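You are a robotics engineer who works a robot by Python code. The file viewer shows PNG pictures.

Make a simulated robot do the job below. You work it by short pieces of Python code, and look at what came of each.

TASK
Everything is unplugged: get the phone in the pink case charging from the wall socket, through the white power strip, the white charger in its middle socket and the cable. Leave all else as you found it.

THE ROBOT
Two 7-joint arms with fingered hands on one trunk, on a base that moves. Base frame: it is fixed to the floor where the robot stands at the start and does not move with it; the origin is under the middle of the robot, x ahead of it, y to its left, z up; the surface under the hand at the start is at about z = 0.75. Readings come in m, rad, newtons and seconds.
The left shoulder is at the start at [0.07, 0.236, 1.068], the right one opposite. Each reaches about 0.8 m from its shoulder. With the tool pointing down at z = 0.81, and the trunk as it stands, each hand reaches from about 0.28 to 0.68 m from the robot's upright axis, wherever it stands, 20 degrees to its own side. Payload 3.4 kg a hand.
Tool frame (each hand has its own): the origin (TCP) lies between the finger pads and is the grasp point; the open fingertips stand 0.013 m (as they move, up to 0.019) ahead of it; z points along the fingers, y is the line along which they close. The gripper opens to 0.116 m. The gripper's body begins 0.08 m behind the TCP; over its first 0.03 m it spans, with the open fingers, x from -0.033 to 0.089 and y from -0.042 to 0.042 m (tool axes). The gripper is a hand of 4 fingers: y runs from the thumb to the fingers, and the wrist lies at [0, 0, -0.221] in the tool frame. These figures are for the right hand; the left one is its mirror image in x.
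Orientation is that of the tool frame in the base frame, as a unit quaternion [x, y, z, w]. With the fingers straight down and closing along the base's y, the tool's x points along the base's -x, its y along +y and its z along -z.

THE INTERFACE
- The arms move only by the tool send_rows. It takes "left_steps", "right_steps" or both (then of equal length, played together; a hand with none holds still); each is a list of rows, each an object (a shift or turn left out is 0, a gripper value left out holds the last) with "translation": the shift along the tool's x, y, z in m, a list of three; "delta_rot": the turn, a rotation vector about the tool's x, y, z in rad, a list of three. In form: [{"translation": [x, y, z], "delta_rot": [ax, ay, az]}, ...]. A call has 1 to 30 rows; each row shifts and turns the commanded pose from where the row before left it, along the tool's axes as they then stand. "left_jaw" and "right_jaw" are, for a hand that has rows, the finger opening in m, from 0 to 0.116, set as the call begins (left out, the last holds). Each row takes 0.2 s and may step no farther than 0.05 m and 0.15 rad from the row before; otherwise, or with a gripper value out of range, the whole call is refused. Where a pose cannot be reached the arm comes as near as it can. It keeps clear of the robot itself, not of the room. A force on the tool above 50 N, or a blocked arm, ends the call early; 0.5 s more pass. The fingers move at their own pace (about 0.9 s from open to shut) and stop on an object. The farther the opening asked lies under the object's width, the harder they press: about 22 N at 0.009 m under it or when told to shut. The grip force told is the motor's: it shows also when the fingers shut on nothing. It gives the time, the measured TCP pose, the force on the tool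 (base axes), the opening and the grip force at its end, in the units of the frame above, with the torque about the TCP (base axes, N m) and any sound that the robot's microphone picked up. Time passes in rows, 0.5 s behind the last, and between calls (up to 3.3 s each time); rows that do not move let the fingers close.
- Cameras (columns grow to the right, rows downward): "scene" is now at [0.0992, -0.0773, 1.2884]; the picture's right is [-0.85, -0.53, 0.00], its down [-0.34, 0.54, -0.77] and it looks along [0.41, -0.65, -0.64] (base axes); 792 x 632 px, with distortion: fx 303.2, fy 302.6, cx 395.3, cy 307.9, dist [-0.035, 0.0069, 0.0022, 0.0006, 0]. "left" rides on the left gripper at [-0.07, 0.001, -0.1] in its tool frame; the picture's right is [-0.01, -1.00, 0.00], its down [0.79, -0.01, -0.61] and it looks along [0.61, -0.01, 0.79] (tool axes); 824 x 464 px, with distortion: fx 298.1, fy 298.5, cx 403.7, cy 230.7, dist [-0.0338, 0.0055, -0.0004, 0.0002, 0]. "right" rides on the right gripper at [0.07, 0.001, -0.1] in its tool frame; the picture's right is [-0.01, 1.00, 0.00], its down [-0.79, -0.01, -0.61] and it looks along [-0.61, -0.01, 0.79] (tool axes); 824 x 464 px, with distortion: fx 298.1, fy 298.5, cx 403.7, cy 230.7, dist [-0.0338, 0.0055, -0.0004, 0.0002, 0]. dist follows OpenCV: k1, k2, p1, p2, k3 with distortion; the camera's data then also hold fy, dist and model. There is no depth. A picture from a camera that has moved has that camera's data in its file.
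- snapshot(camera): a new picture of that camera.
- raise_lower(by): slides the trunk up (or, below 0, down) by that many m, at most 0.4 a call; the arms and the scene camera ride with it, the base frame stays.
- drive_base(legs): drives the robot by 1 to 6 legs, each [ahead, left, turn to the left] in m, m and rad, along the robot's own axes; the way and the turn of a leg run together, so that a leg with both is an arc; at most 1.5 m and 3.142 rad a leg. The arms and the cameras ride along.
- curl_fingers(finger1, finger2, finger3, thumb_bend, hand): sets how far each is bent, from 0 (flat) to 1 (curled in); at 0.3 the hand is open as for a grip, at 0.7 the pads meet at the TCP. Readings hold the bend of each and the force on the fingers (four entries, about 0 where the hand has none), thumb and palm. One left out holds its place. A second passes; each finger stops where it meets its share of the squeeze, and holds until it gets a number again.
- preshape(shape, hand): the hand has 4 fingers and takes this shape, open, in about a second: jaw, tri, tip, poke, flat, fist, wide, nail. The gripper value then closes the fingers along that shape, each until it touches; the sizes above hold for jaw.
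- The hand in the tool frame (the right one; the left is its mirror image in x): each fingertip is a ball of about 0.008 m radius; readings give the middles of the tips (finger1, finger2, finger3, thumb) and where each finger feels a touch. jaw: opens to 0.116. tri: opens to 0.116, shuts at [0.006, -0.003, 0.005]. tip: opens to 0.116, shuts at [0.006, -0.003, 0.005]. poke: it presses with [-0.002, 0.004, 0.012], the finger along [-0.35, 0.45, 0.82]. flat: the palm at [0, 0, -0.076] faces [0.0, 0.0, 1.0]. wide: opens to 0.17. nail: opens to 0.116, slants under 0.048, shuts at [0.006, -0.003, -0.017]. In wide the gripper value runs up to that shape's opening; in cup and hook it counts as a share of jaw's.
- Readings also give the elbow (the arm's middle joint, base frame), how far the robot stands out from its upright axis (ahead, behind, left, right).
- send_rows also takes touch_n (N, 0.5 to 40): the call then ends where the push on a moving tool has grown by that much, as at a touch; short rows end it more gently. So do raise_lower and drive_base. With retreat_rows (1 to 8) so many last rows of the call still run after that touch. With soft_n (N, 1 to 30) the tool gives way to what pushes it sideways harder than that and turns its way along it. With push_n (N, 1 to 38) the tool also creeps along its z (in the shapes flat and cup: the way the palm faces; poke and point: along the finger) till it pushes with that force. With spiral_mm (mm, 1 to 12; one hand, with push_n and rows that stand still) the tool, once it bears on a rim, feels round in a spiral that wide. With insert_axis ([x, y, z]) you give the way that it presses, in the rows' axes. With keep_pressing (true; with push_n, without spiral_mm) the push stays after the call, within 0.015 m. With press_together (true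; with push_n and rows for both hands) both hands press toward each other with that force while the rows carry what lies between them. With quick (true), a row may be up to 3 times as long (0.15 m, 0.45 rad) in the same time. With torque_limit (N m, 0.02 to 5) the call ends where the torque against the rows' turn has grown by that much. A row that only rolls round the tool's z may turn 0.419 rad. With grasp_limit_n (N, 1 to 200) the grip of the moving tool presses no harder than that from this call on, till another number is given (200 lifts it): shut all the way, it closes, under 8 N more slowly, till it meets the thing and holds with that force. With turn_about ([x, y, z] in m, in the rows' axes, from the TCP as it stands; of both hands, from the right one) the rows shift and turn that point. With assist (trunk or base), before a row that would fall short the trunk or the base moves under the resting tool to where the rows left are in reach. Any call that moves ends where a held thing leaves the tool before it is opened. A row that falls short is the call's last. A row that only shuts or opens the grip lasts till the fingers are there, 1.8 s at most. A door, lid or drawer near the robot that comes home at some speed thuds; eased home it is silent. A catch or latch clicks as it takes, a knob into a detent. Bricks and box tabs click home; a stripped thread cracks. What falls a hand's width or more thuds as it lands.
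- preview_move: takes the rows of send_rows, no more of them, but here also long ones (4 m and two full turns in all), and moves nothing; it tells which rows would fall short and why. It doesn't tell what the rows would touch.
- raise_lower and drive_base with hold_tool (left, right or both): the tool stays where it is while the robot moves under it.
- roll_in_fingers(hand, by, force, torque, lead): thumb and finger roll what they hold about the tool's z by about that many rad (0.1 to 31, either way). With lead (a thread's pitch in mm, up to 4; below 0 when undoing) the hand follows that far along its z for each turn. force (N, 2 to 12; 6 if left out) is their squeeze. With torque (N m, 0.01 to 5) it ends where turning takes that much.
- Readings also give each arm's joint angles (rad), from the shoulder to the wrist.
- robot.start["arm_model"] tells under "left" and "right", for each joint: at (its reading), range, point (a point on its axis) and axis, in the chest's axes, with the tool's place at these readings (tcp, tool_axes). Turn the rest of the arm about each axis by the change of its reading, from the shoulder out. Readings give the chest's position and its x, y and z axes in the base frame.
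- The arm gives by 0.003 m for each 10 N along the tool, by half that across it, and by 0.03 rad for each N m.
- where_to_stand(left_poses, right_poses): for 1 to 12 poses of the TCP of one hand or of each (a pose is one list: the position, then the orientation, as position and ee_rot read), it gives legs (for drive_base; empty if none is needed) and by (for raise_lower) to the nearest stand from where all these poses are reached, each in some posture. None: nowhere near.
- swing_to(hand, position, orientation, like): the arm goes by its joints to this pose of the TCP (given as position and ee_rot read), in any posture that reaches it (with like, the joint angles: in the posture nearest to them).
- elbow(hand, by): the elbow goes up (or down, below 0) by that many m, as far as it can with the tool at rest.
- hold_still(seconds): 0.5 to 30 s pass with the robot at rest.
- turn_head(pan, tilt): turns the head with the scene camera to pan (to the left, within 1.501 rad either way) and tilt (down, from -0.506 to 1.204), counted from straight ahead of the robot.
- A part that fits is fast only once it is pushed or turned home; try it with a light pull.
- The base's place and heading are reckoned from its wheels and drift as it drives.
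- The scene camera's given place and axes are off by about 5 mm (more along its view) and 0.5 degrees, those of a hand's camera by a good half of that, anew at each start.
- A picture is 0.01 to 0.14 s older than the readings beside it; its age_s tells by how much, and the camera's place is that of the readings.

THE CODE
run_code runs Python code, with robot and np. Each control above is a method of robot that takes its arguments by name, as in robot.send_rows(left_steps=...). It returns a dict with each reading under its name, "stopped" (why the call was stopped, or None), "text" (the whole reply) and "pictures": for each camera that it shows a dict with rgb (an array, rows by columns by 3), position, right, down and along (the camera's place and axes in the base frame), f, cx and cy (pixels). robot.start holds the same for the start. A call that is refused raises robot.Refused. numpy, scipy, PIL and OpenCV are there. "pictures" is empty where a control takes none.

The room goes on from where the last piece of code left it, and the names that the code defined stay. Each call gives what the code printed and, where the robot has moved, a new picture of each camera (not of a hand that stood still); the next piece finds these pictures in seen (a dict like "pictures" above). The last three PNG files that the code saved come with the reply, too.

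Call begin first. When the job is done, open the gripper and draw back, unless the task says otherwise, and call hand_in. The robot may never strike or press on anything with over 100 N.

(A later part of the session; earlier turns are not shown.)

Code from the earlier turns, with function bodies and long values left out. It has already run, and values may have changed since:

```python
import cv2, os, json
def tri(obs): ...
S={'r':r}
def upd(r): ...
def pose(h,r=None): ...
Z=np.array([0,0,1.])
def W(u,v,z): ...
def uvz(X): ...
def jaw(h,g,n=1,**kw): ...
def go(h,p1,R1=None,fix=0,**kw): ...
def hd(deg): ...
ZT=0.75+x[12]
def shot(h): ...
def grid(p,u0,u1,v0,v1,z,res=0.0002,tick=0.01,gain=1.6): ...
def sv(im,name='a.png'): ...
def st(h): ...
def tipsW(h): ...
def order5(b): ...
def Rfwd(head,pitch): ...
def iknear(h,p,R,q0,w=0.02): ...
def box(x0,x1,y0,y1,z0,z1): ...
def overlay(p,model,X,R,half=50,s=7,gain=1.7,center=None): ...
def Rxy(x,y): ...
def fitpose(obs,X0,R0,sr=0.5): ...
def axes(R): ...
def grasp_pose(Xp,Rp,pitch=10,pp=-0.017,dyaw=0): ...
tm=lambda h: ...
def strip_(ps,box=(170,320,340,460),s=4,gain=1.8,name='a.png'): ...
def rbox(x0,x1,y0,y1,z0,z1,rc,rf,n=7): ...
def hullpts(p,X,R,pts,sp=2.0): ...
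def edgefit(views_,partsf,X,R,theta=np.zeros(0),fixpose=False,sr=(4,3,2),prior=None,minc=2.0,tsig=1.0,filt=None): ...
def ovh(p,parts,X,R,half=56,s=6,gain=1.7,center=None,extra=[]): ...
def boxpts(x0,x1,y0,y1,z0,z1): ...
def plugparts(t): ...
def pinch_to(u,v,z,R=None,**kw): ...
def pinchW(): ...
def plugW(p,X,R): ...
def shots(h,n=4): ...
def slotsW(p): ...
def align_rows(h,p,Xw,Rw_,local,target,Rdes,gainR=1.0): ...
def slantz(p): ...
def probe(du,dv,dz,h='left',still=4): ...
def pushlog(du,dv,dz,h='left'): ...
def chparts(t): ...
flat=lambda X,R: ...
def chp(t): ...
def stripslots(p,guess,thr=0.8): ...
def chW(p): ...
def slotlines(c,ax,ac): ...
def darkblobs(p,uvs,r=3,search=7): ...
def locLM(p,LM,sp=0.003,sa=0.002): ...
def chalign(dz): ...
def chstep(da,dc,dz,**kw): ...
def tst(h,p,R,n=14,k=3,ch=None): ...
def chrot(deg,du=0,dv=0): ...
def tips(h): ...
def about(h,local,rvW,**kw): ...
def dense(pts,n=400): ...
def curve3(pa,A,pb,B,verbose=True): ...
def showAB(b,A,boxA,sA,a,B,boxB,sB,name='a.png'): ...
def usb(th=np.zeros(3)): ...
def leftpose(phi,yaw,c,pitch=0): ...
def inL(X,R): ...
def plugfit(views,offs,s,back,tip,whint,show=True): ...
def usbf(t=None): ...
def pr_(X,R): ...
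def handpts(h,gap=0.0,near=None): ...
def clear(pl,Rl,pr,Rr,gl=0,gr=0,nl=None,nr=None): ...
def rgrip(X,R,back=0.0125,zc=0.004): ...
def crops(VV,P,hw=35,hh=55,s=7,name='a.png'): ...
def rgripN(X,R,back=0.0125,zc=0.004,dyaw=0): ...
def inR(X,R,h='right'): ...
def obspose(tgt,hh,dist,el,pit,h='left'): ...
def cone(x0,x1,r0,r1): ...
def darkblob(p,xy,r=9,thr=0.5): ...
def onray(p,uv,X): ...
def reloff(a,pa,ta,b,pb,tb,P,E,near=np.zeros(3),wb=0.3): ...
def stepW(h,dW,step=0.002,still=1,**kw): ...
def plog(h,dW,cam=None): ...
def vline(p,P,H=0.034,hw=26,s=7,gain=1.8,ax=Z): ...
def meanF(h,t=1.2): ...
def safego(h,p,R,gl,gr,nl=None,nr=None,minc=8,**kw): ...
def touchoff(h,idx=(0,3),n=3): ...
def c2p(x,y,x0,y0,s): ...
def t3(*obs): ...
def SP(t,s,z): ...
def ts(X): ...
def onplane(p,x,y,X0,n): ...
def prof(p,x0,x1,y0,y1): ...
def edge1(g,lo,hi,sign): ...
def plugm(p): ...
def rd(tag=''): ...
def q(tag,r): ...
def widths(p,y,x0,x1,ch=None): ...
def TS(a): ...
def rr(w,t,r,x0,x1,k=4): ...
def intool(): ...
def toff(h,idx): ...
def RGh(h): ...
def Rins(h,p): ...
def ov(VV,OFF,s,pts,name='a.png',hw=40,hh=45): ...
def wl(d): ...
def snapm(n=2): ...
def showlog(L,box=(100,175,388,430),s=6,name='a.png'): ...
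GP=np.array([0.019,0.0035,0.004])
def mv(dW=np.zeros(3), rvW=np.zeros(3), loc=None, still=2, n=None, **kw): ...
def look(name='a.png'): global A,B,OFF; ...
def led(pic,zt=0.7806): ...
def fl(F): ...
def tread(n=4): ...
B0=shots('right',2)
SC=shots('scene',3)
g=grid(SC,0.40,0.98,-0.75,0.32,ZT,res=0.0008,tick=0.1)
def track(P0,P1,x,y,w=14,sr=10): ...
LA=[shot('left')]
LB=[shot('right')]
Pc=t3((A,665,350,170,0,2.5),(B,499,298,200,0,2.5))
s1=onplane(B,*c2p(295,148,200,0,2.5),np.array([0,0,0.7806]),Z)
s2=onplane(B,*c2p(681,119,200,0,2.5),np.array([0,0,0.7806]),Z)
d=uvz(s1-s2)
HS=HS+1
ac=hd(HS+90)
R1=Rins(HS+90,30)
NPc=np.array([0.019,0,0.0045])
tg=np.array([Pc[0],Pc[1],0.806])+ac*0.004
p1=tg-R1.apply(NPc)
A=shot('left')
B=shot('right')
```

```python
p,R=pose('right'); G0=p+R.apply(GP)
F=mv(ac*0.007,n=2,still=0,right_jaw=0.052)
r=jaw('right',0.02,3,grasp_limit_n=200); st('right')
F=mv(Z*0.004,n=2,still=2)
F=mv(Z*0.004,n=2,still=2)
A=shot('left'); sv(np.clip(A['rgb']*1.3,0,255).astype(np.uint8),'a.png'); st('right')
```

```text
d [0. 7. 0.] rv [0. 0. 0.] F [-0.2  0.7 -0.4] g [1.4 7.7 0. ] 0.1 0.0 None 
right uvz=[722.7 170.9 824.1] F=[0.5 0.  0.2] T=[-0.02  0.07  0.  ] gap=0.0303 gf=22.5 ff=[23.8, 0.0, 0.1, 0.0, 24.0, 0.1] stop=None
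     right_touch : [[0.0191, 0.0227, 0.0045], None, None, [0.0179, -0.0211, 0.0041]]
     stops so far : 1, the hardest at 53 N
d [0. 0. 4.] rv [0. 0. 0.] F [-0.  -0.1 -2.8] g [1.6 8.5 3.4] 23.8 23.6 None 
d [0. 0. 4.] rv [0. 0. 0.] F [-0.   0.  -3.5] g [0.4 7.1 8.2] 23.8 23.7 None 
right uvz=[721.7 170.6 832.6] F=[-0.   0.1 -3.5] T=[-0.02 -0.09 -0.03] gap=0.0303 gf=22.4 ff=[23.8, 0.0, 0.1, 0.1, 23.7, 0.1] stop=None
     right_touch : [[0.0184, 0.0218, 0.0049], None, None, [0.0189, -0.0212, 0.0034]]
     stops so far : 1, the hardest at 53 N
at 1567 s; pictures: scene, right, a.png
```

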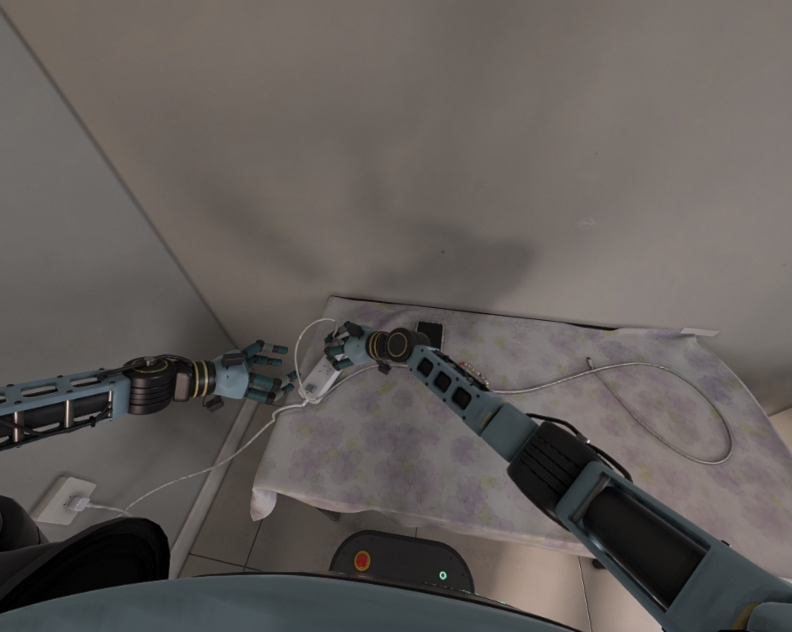

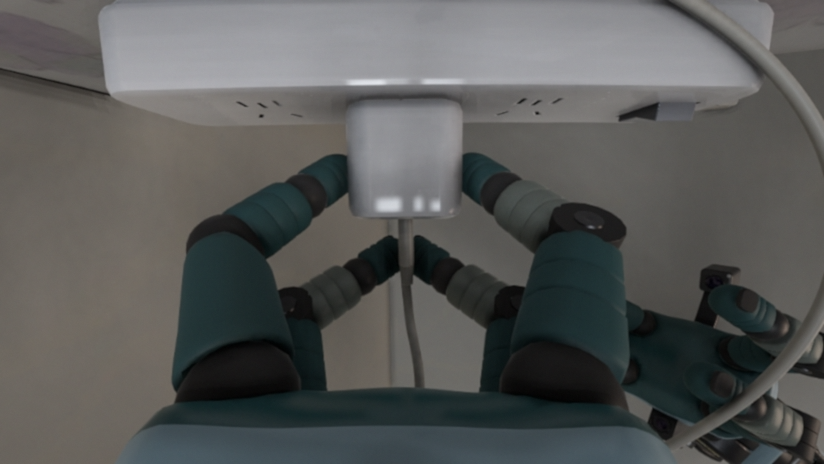

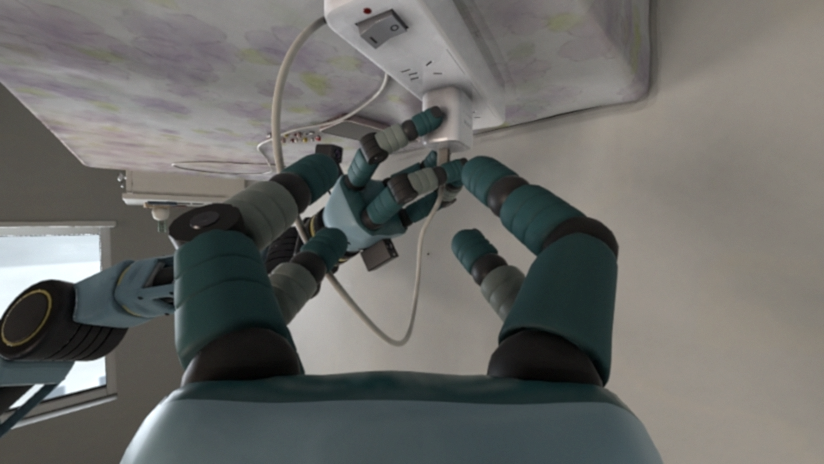

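```python
p,R=pose('right'); GN=np.array([0.019,0,0.0045]); Gc=p+R.apply(GN); print(uvz(Gc))
HT=-1.0; cen=W(0.700,0.133,0); portT=cen+0.0136*hd(HT)-0.0085*hd(HT+90)
dW=np.array([portT[0]-Gc[0],portT[1]-Gc[1],0]); dh=HT-HS
print(uvz(dW),dh)
F=mv(dW*0.5-Z*0.003,rvW=Z*np.radians(dh*0.5),loc=GN,n=7,still=2)
A=shot('left'); sv(np.clip(A['rgb']*1.3,0,255).astype(np.uint8),'a.png')
F=mv(dW*0.5,rvW=Z*np.radians(dh*0.5),loc=GN,n=7,still=2)
A=shot('left'); sv(np.clip(A['rgb']*1.3,0,255).astype(np.uint8),'b.png'); st('right')
```

```text
[0.7199 0.1652 0.8139]
[-0.0064 -0.041   0.    ] 16.724280603012897
d [  3.2 -20.5  -3. ] rv [0.  0.  8.4] F [-0.4  0.5 -3.1] g [  3.5 -14.2   5.2] 23.4 23.1 None 
d [  3.2 -20.5   0. ] rv [0.  0.  8.4] F [-0.4  1.1 -2.9] g [  6.1 -33.4   5.1] 23.5 23.4 None 
right uvz=[713.2 131.5 829.5] F=[-0.   1.2 -2.9] T=[ 0.09 -0.03 -0.21] gap=0.0303 gf=22.5 ff=[23.5, 0.1, 0.1, 0.0, 23.4, 0.0] stop=None
     right_touch : [[0.0187, 0.0218, 0.0049], None, None, [0.0177, -0.0215, 0.0041]]
     stops so far : 1, the hardest at 53 N
at 1571 s; pictures: scene, right, a.png, b.png
```

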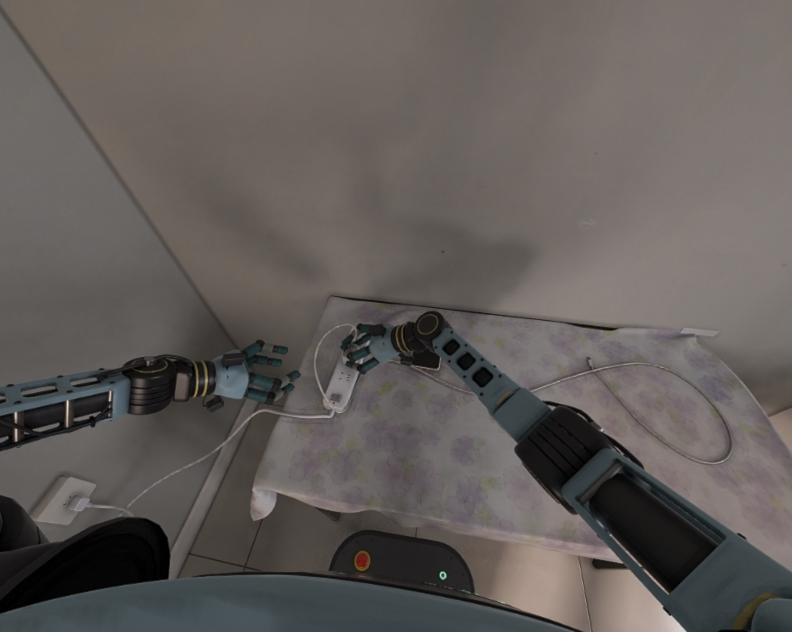

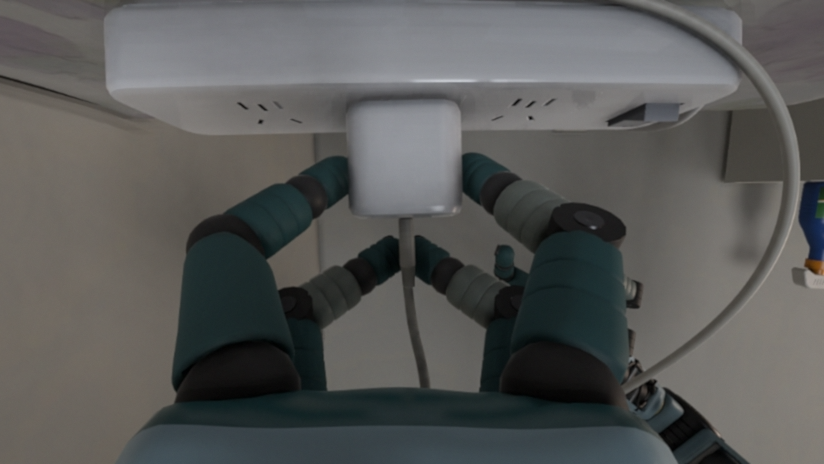

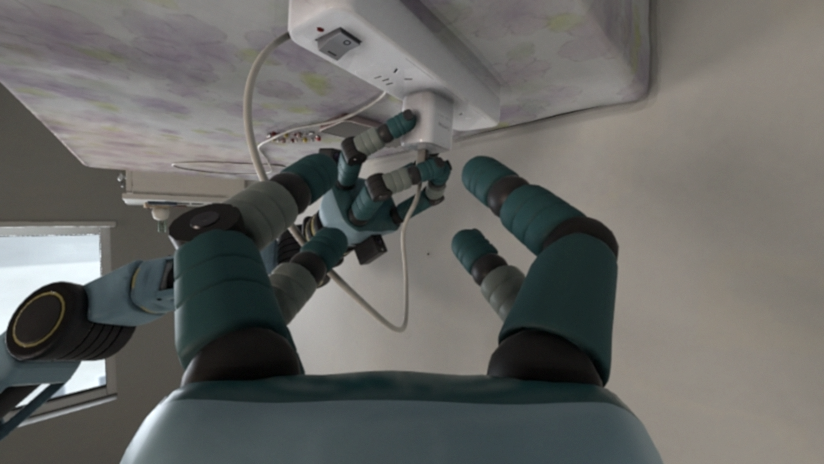

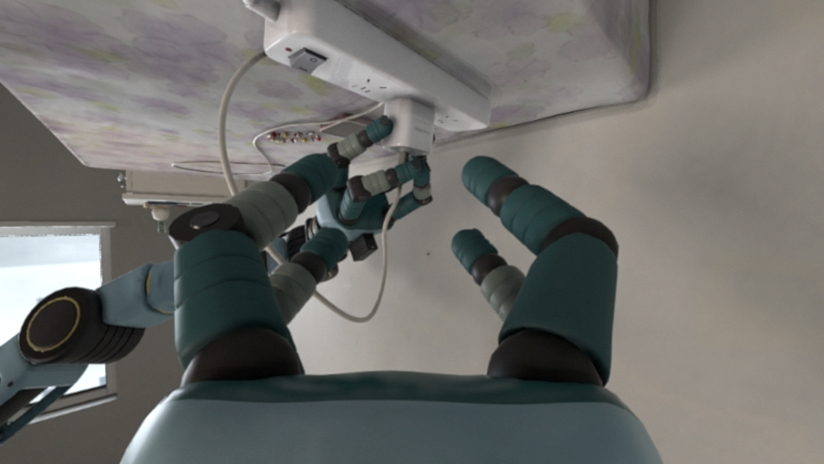

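```python
HS=-1.0; ax=hd(HS); ac=hd(HS+90)
F=mv(-ac*0.014,loc=GN,n=5,still=2); print(np.round(uvz(S['r']['right_torque']),2))
F=mv(ac*0.006,loc=GN,n=2,still=2); print(np.round(uvz(S['r']['right_torque']),2))
F=mv(ac*0.006,loc=GN,n=2,still=2); print(np.round(uvz(S['r']['right_torque']),2))
A=shot('left'); sv(np.clip(A['rgb']*1.3,0,255).astype(np.uint8),'b.png'); st('right')
```

```text
d [ -0. -14.  -0.] rv [0. 0. 0.] F [-0.3  1.4 -2.6] g [ -4.3 -48.8   6. ] 22.8 22.8 None 
[ 0.11 -0.06 -0.17]
d [0. 6. 0.] rv [0. 0. 0.] F [-0.   0.7 -3.1] g [ -4.2 -43.2   4.7] 23.0 22.9 None 
[ 0.03 -0.06 -0.12]
d [0. 6. 0.] rv [0. 0. 0.] F [ 0.3  0.6 -3.2] g [ -3.7 -37.    5.3] 23.2 23.2 None 
[-0.01 -0.05 -0.09]
right uvz=[713.2 128.3 829.7] F=[ 0.3  0.6 -3.2] T=[-0.01 -0.05 -0.09] gap=0.0295 gf=21.9 ff=[23.2, 0.0, 0.1, 0.0, 23.2, 0.1] stop=None
     right_touch : [[0.0175, 0.0214, 0.0052], None, None, [0.0182, -0.0212, 0.0046]]
     stops so far : 1, the hardest at 53 N
at 1576 s; pictures: scene, b.png
```

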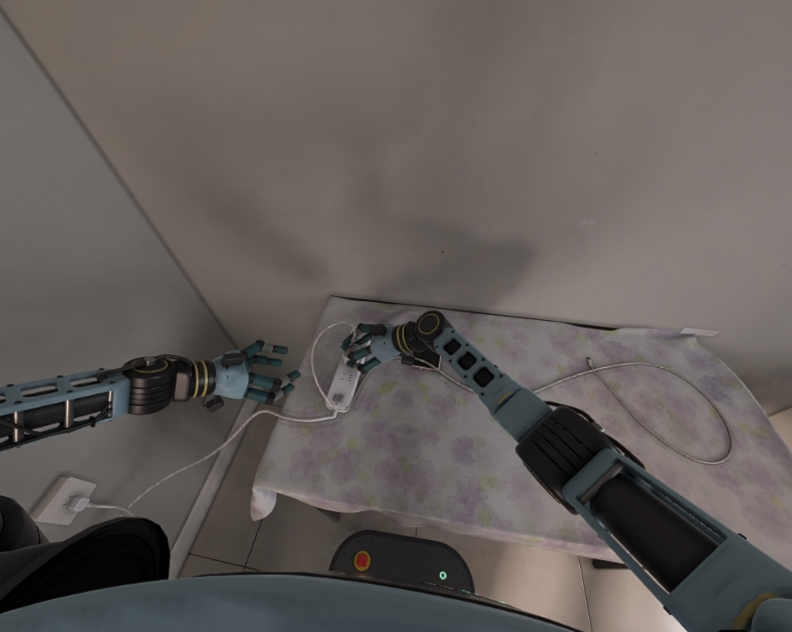

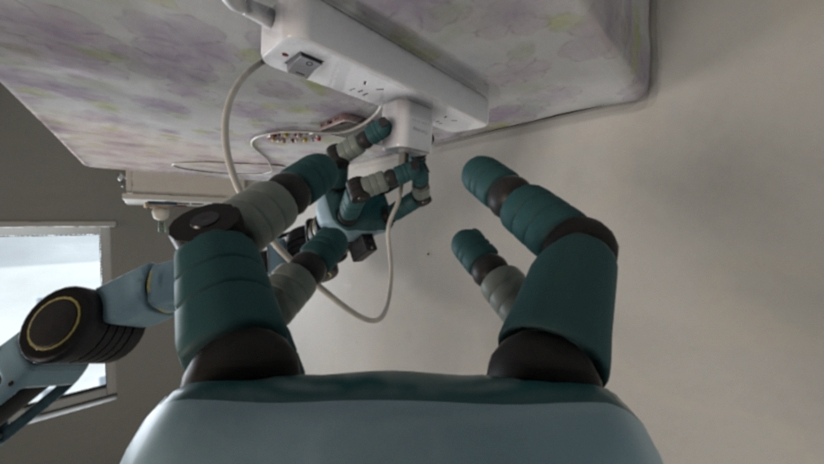

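```python
F=mv(ac*0.002-Z*0.004,loc=GN,n=2,still=2)
for i in range(4):
    if F[2]>-0.5: break
    F=mv(-Z*0.0015,loc=GN,n=1,still=2)
r=jaw('right',0.07,2)
LA=[shot('left')]; LB=[shot('right')]
for i in range(3):
    r=upd(robot.hold_still(seconds=1.0)); LA.append(shot('left')); LB.append(shot('right'))
    print(r.get('heard'),'L sock',track(LA[0],LA[-1],368,85),'L rock',track(LA[0],LA[-1],305,60),'L cloth',track(LA[0],LA[-1],565,25),'R s1',track(LB[0],LB[-1],262,110),'R s2',track(LB[0],LB[-1],530,108),'R plug',track(LB[0],LB[-1],404,220))
sv(np.clip(LA[-1]['rgb']*1.3,0,255).astype(np.uint8),'b.png')
```

```text
d [ 0.  2. -4.] rv [0. 0. 0.] F [ 0.   0.8 -3. ] g [ -4.4 -35.    3.5] 24.4 24.2 None 
d [ 0.   0.  -1.5] rv [0. 0. 0.] F [-0.3  0.7 -3. ] g [ -4.8 -36.1   2.1] 24.6 24.4 None 
d [ 0.   0.  -1.5] rv [0. 0. 0.] F [-0.2  0.6 -3.2] g [ -6.4 -35.    1.4] 24.5 24.5 None 
d [ 0.   0.  -1.5] rv [0. 0. 0.] F [-0.2  0.8 -3.1] g [ -5.7 -36.5   0.9] 24.5 24.5 None 
d [ 0.   0.  -1.5] rv [0. 0. 0.] F [-0.   1.7 -1.2] g [ -5.8 -36.2   0.2] 23.6 23.4 None 
None L sock [0.7, -0.3] L rock [0.8, -0.5] L cloth [0.0, 0.0] R s1 [0.8, 0.7] R s2 [-1.0, 0.5] R plug [-0.2, 0.0]
None L sock [1.3, -0.5] L rock [1.3, -0.8] L cloth [0.0, 0.0] R s1 [1.7, 1.3] R s2 [-1.8, 1.0] R plug [-0.2, -0.2]
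None L sock [2.3, -1.0] L rock [2.2, -1.3] L cloth [0.0, 0.0] R s1 [2.8, 2.2] R s2 [-2.8, 1.7] R plug [-0.3, -0.3]
at 1588 s; pictures: scene, right, b.png
```

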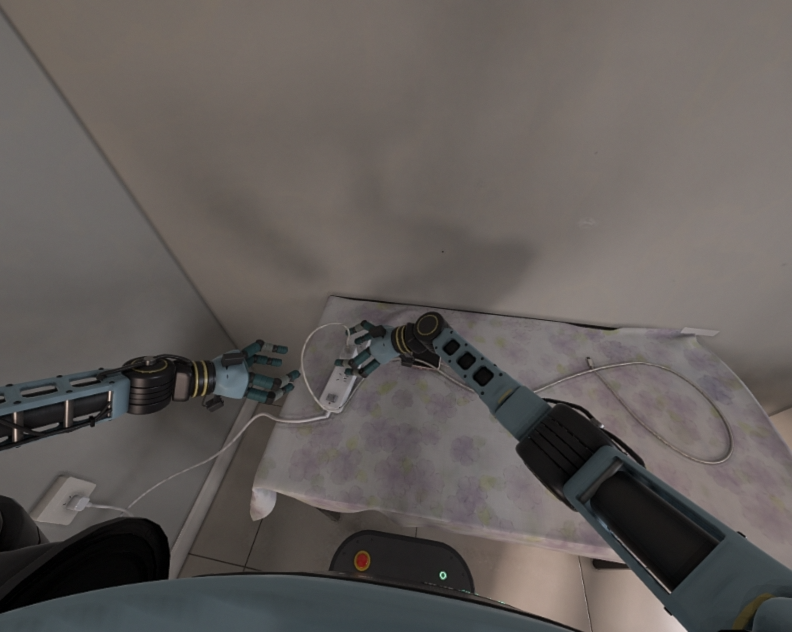

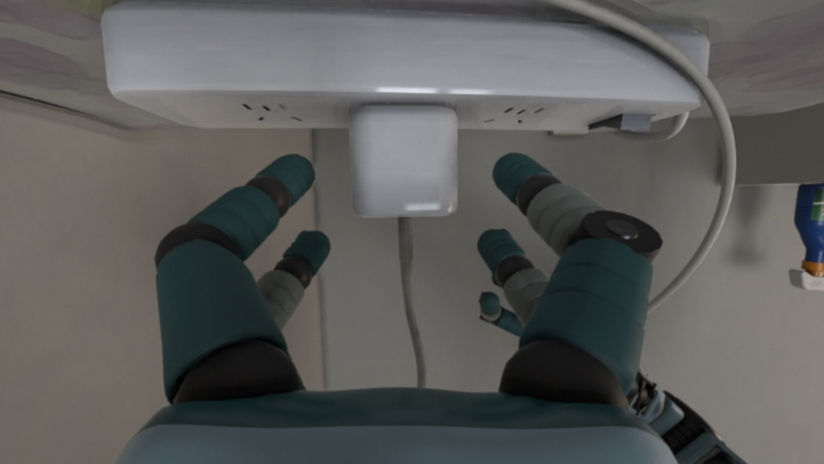

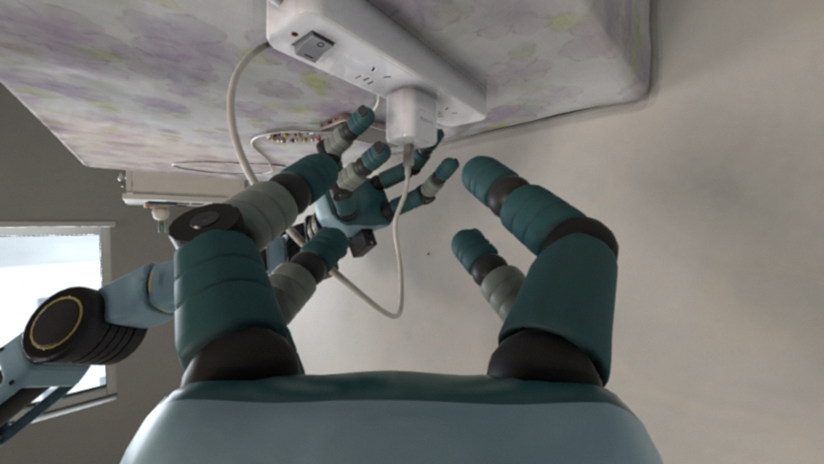

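```python
A=LA[-1];B=LB[-1]
X,e=tri([(A,408,165),(B,405,262)]); print(uvz(X),e)
OFF=crops([A,B],X-Z*0.005,30,45,8)
```

```text
[0.7103 0.1265 0.8426] [array([-0.2,  1.7]), array([ 0. , -3.6])]
[(377, 116), (374, 201)] panel 480
at 1588 s; pictures: a.png
```

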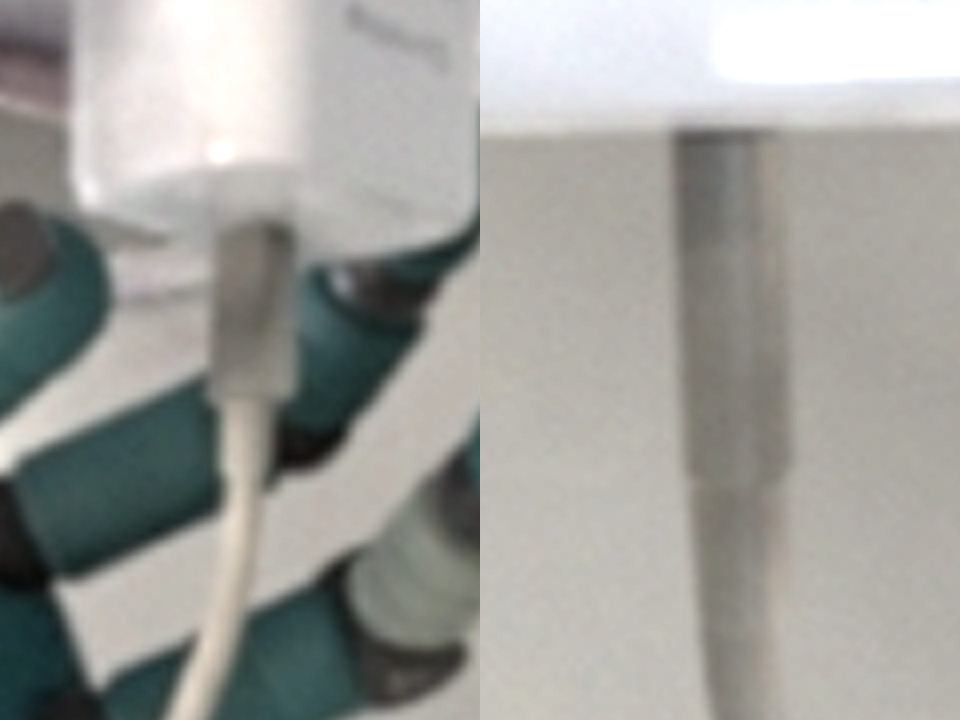

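```python
HS=-4.5; ax=hd(HS); ac=hd(HS+90)
R1=Rins(HS+90,30); tg=np.array([X[0],X[1],0.8345])+ac*0.005
r=go('right',tg-R1.apply(GN),R1,step=0.012,jaw=0.05)
r=jaw('right',0.012,1); r=jaw('right',0.0,3,grasp_limit_n=8)
p,R=pose('right'); G0=p+R.apply(GP)
tread(1)
F=mv(Z*0.0015,n=1,still=2)
LOG=[shot('right')]
F=mv(-Z*0.004,n=1,still=2); LOG.append(shot('right'))
F=mv(Z*0.0025,n=1,still=2)
r=jaw('right',0.05,2)
def watch(n=2,t=1.0):
    LA=[shot('left')]
    for i in range(n):
        r=upd(robot.hold_still(seconds=t)); LA.append(shot('left'))
        print(r.get('heard'),'L sock',track(LA[0],LA[-1],378,78),'L rock',track(LA[0],LA[-1],318,48),'L cloth',track(LA[0],LA[-1],565,25),track(LA[0],LA[-1],215,60))
    return LA
LA=watch(2)
sv(np.clip(LA[-1]['rgb']*1.3,0,255).astype(np.uint8),'b.png'); showlog(LOG,box=(100,210,370,440),s=5)
```

```text
right at [0.71   0.1374 0.8525] err mm [-1.1  0.3 -0.7] ang [ 0.005 -0.004  0.002] F [0.2, -0.4, -0.8] stop None
touch-tip [[5.2, 0.1, -0.4], [-6.8, 0.2, 0.1]] touch-GP [[1.2, -0.8, 0.6], [6.0, -0.3, 0.2]] [5.3, 0.1, 0.0, 0.1, 5.2, 0.0] [-0.2  0.1  0.4]
d [0.  0.  1.5] rv [0. 0. 0.] F [-0.4  0.4 -2.6] g [0.7 1.1 1.6] 5.5 5.3 None 
d [ 0.  0. -4.] rv [0. 0. 0.] F [-0.1 -0.2  1.7] g [ 0.7 -0.3 -1.1] 6.0 6.0 None 
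d [0.  0.  2.5] rv [0. 0. 0.] F [-0.3  0.1  0.6] g [ 0.5 -0.5 -0.8] 5.7 6.3 None 
None L sock [0.8, -0.3] L rock [0.7, -0.2] L cloth [0.0, 0.0] [0.0, -0.2]
None L sock [0.2, -3.7] L rock [1.7, -0.3] L cloth [0.0, 0.0] [0.0, -0.2]
at 1599 s; pictures: scene, right, b.png, a.png
```

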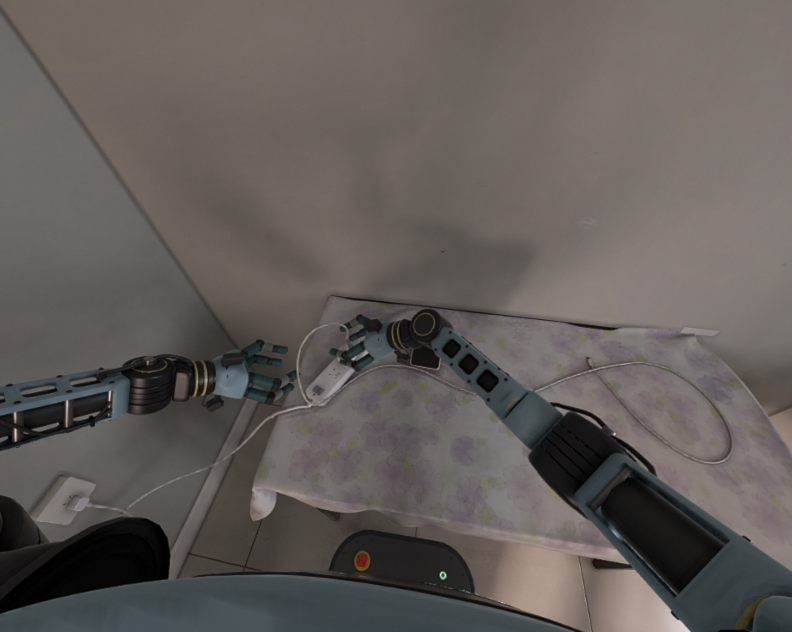

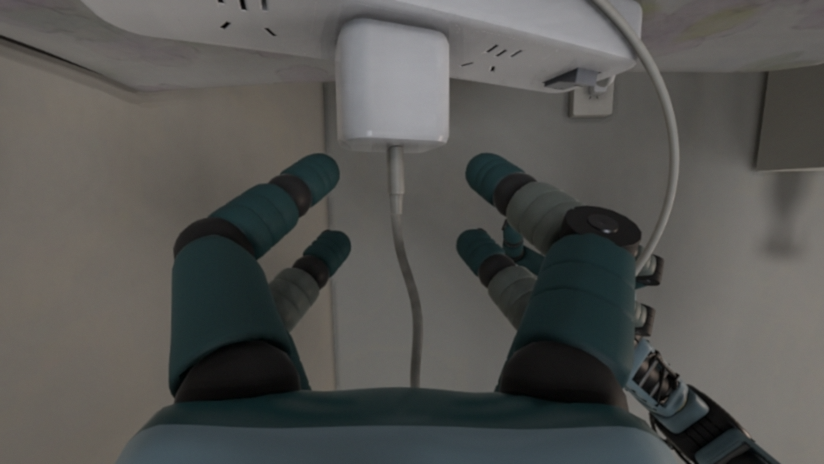

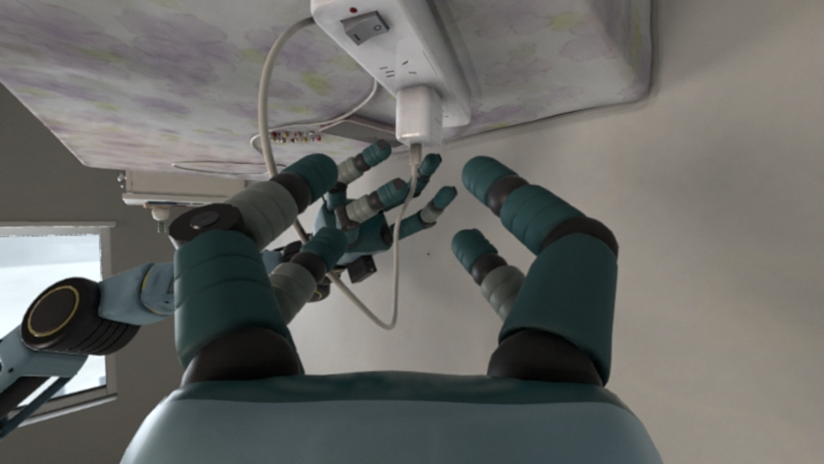

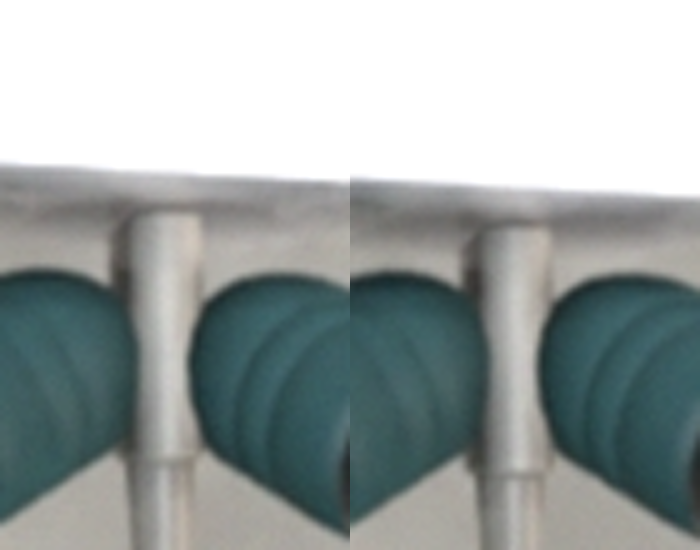

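```python
A=LA[-1]; B=shot('right')
OFF=crops([A,B],W(0.711,0.133,0.835),30,45,8)
g=np.hstack([grid(P,0.57,0.83,0.07,0.24,0.7806,res=0.0004,tick=0.02) for P in (B,A)]); sv(g,'b.png')
print(uvz(pose('right')[0]))
```

```text
[(383, 112), (370, 126)] panel 480
[0.7103 0.1378 0.8522]
at 1599 s; pictures: a.png, b.png
```

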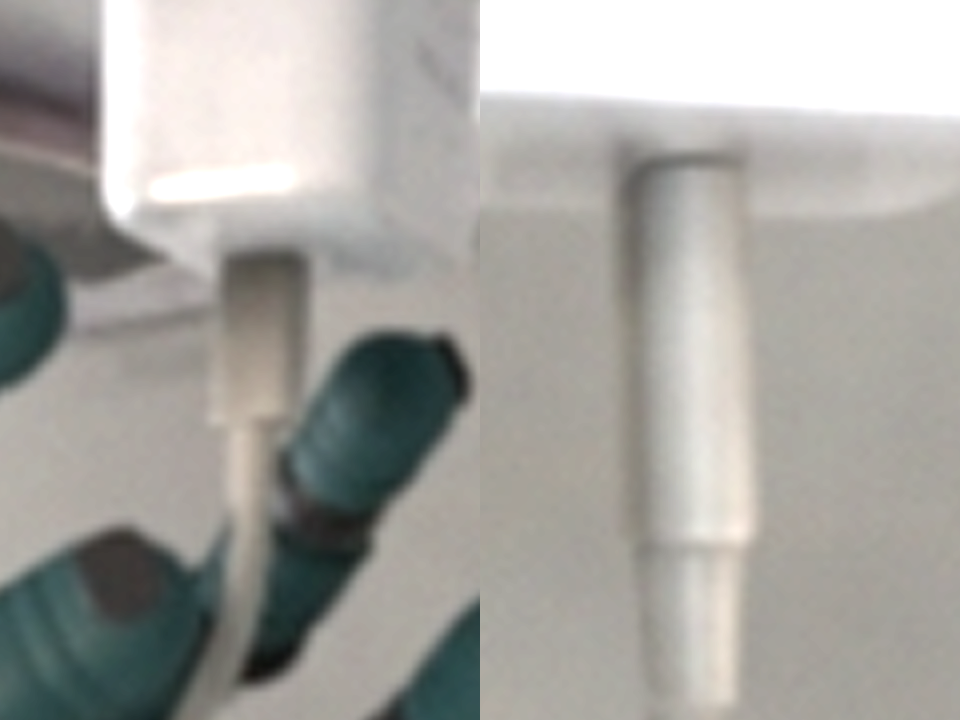

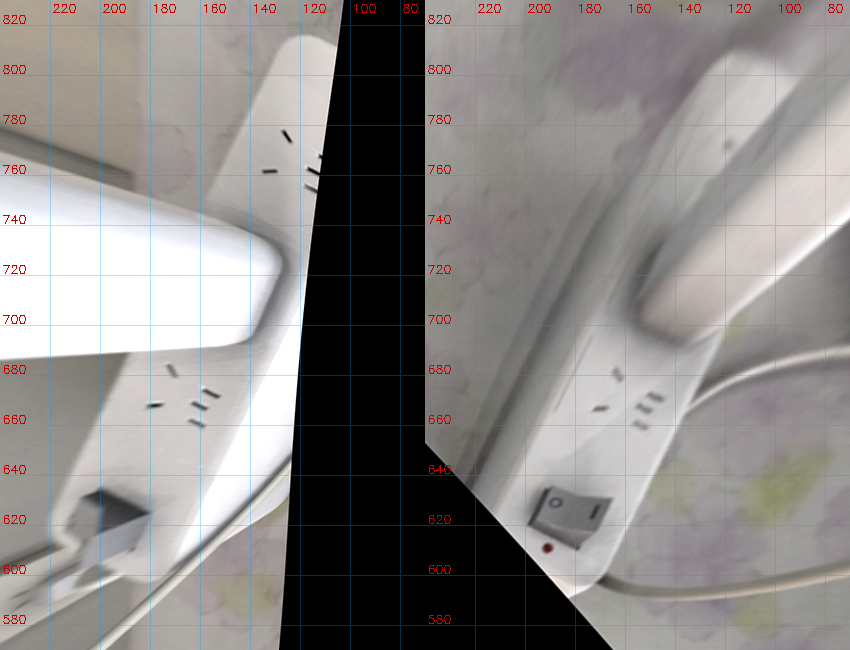

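```python
X=t3((A,252,422)+OFF[0]+(8,),(B,216,547)+OFF[1]+(8,))
HS=-26; ax=hd(HS); ac=hd(HS+90)
R1=Rins(HS+90,30); tg=np.array([X[0],X[1],0.8456])+ac*0.005
r=go('right',tg-R1.apply(GN),R1,step=0.012,astep=0.07,jaw=0.03)
r=jaw('right',0.012,1); r=jaw('right',0.0,3,grasp_limit_n=3)
p,R=pose('right'); G0=p+R.apply(GP); Pp=np.array([X[0],X[1],0.8235])+ac*0.002
tread(2); look()
```

```text
[712.5 132.8 842.4] [[np.float64(0.2), np.float64(1.5)], [np.float64(0.7), np.float64(-3.4)]]
right at [0.7174 0.1426 0.8649] err mm [0.3 0.3 0.6] ang [ 0.005 -0.001 -0.005] F [-0.5, 0.2, -0.5] stop None
touch-tip [[5.3, 3.0, -0.1], [-5.0, 2.2, -2.8]] touch-GP [[-0.5, 4.1, -0.4], [4.6, 3.7, -1.9]] [2.6, 0.1, 0.0, 0.0, 3.2, 0.0] [ 0.6 -1.1  2.6]
[(386, 112), (376, 92)] panel 480
at 1605 s; pictures: scene, right, a.png
```

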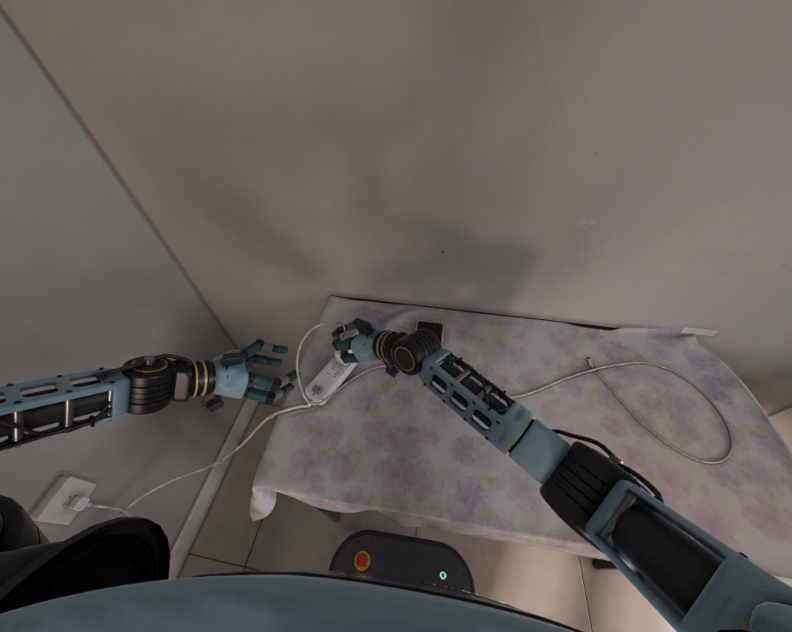

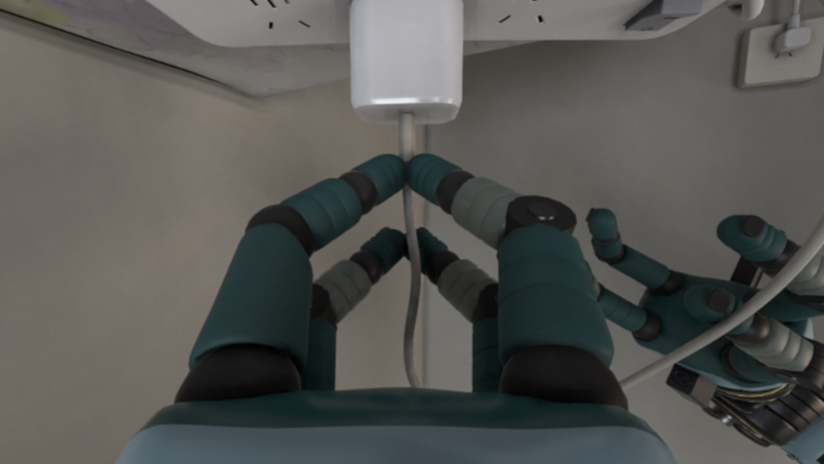

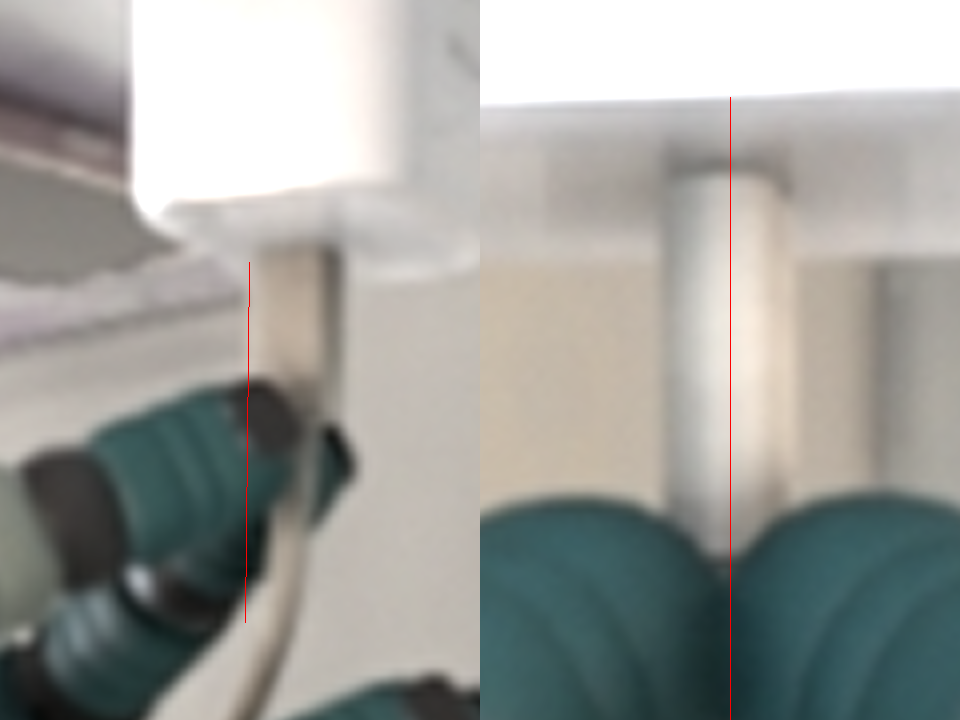

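```python
r=upd(robot.send_rows(right_steps=[{}],right_jaw=0.011))
F=mv(ac*0.0078,n=1,still=0)
r=jaw('right',0.0,1,grasp_limit_n=9)
Pp=Pp+ac*0.009
tread(1); look()
```

```text
d [-0.   7.8  0. ] rv [0. 0. 0.] F [-0.1  0.1  0.4] g [-1.8  9.  -0.5] 0.0 0.1 None 
touch-tip [[4.7, -1.3, -1.3], [-4.8, -2.5, -1.0]] touch-GP [[-1.0, -0.9, -2.1], [3.9, -1.9, 0.2]] [8.2, 0.1, 0.0, 0.0, 6.7, 0.0] [-1.1  0.9  0.9]
[(396, 112), (377, 95)] panel 480
at 1609 s; pictures: scene, right, a.png
```

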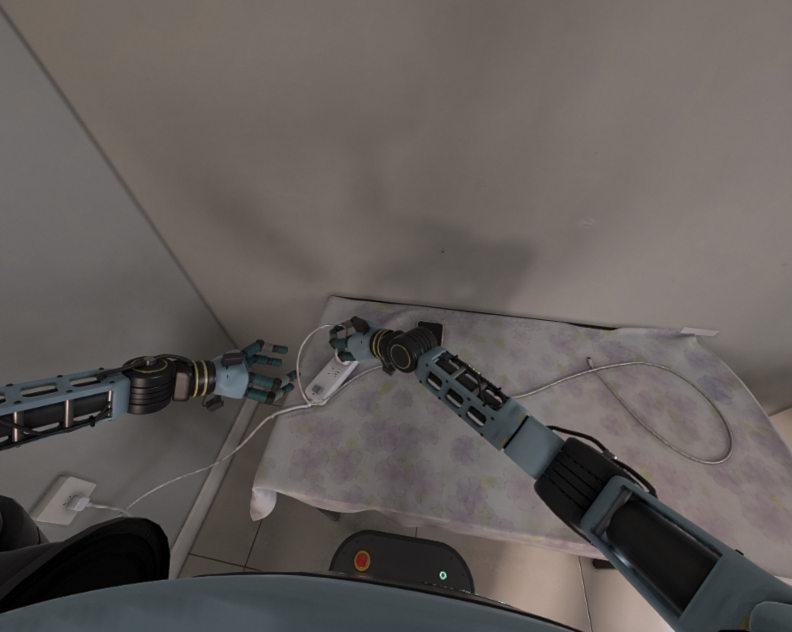

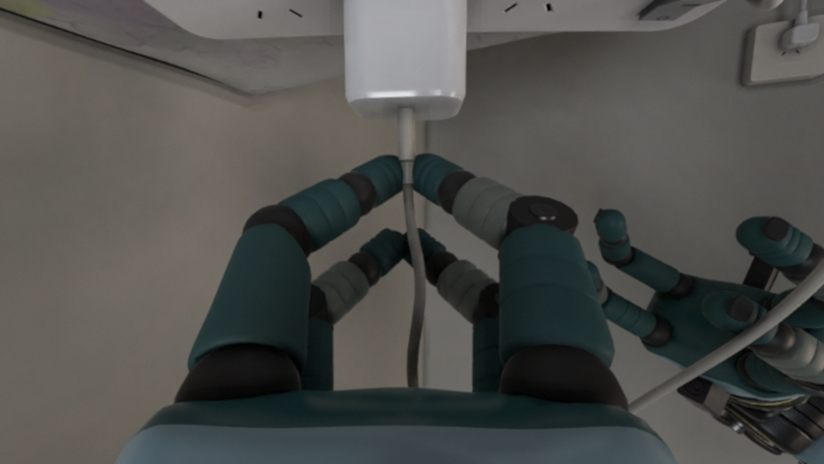

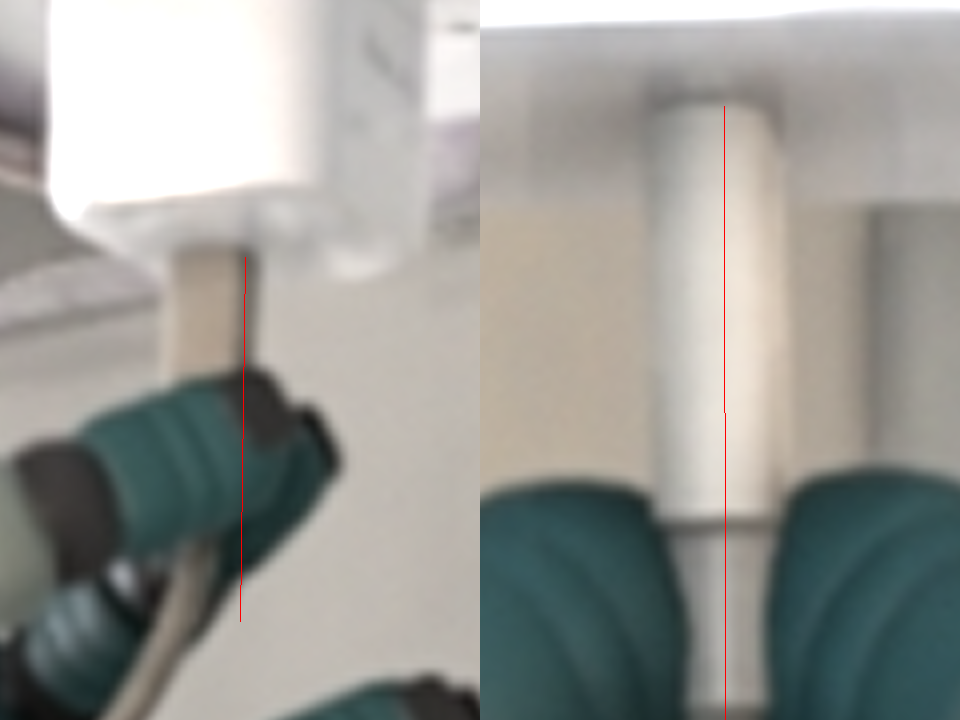

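```python
r=upd(robot.send_rows(right_steps=[{}],right_jaw=0.012))
def watch(n=2,t=1.0,pts=((415,110),(365,25),(565,25),(215,60))):
    LA=[shot('left')]
    for i in range(n):
        r=upd(robot.hold_still(seconds=t)); LA.append(shot('left'))
        print(r.get('heard'),[track(LA[0],LA[-1],x,y) for x,y in pts])
    return LA
LA=watch(2,0.8,pts=((400,100),(370,25),(565,25),(215,60))); look()
```

```text
None [[1.7, 0.0], [1.0, -0.2], [0.0, 0.0], [0.0, 0.0]]
None [[4.0, -0.3], [2.3, -0.3], [0.0, 0.0], [0.0, 0.0]]
[(395, 112), (377, 96)] panel 480
at 1613 s; pictures: scene, right, a.png
```

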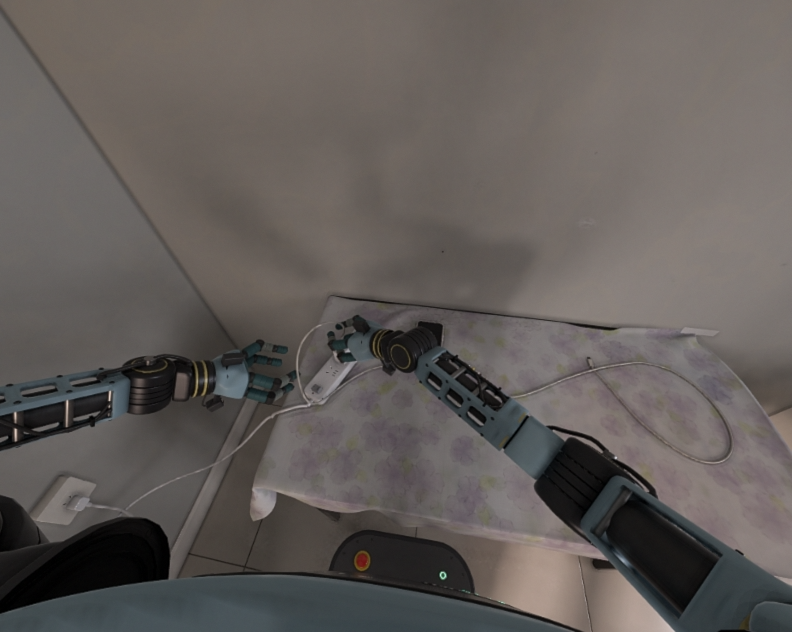

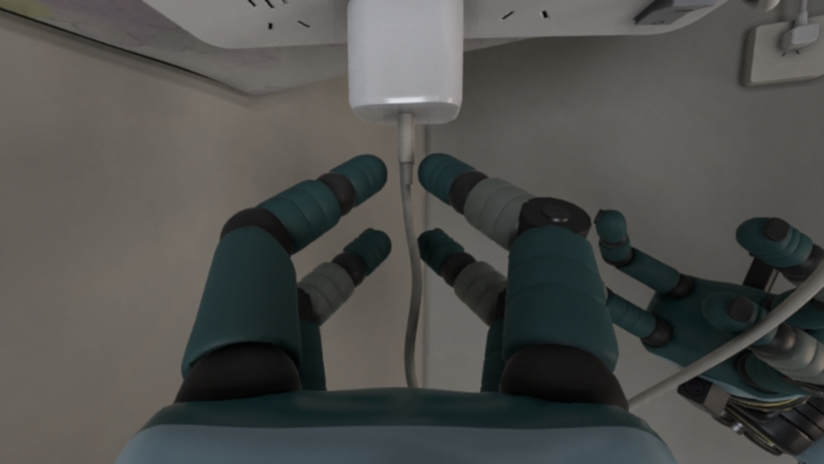

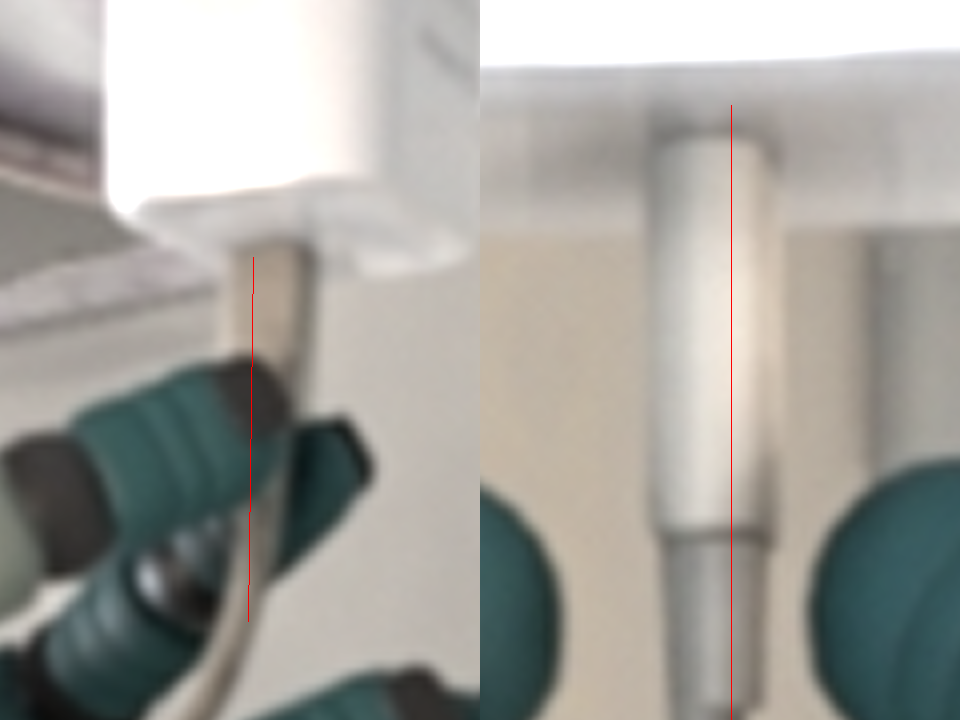

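```python
F=mv(ac*0.003,n=1,still=0,right_jaw=0.0,grasp_limit_n=12)
Pp=Pp+ac*0.003
tread(1); look()
```

```text
d [-0.  3.  0.] rv [0. 0. 0.] F [ 0.6 -0.1  0. ] g [-0.4 10.6 -1. ] 1.1 1.1 None 
touch-tip [[6.7, 0.3, -0.1], [-5.6, -0.7, -0.3]] touch-GP [[-0.0, 0.5, -0.1], [4.3, -0.5, -0.0]] [8.6, 0.1, 0.0, 0.0, 7.8, 0.0] [-0.6  0.   0.4]
[(399, 112), (372, 98)] panel 480
at 1614 s; pictures: scene, right, a.png
```

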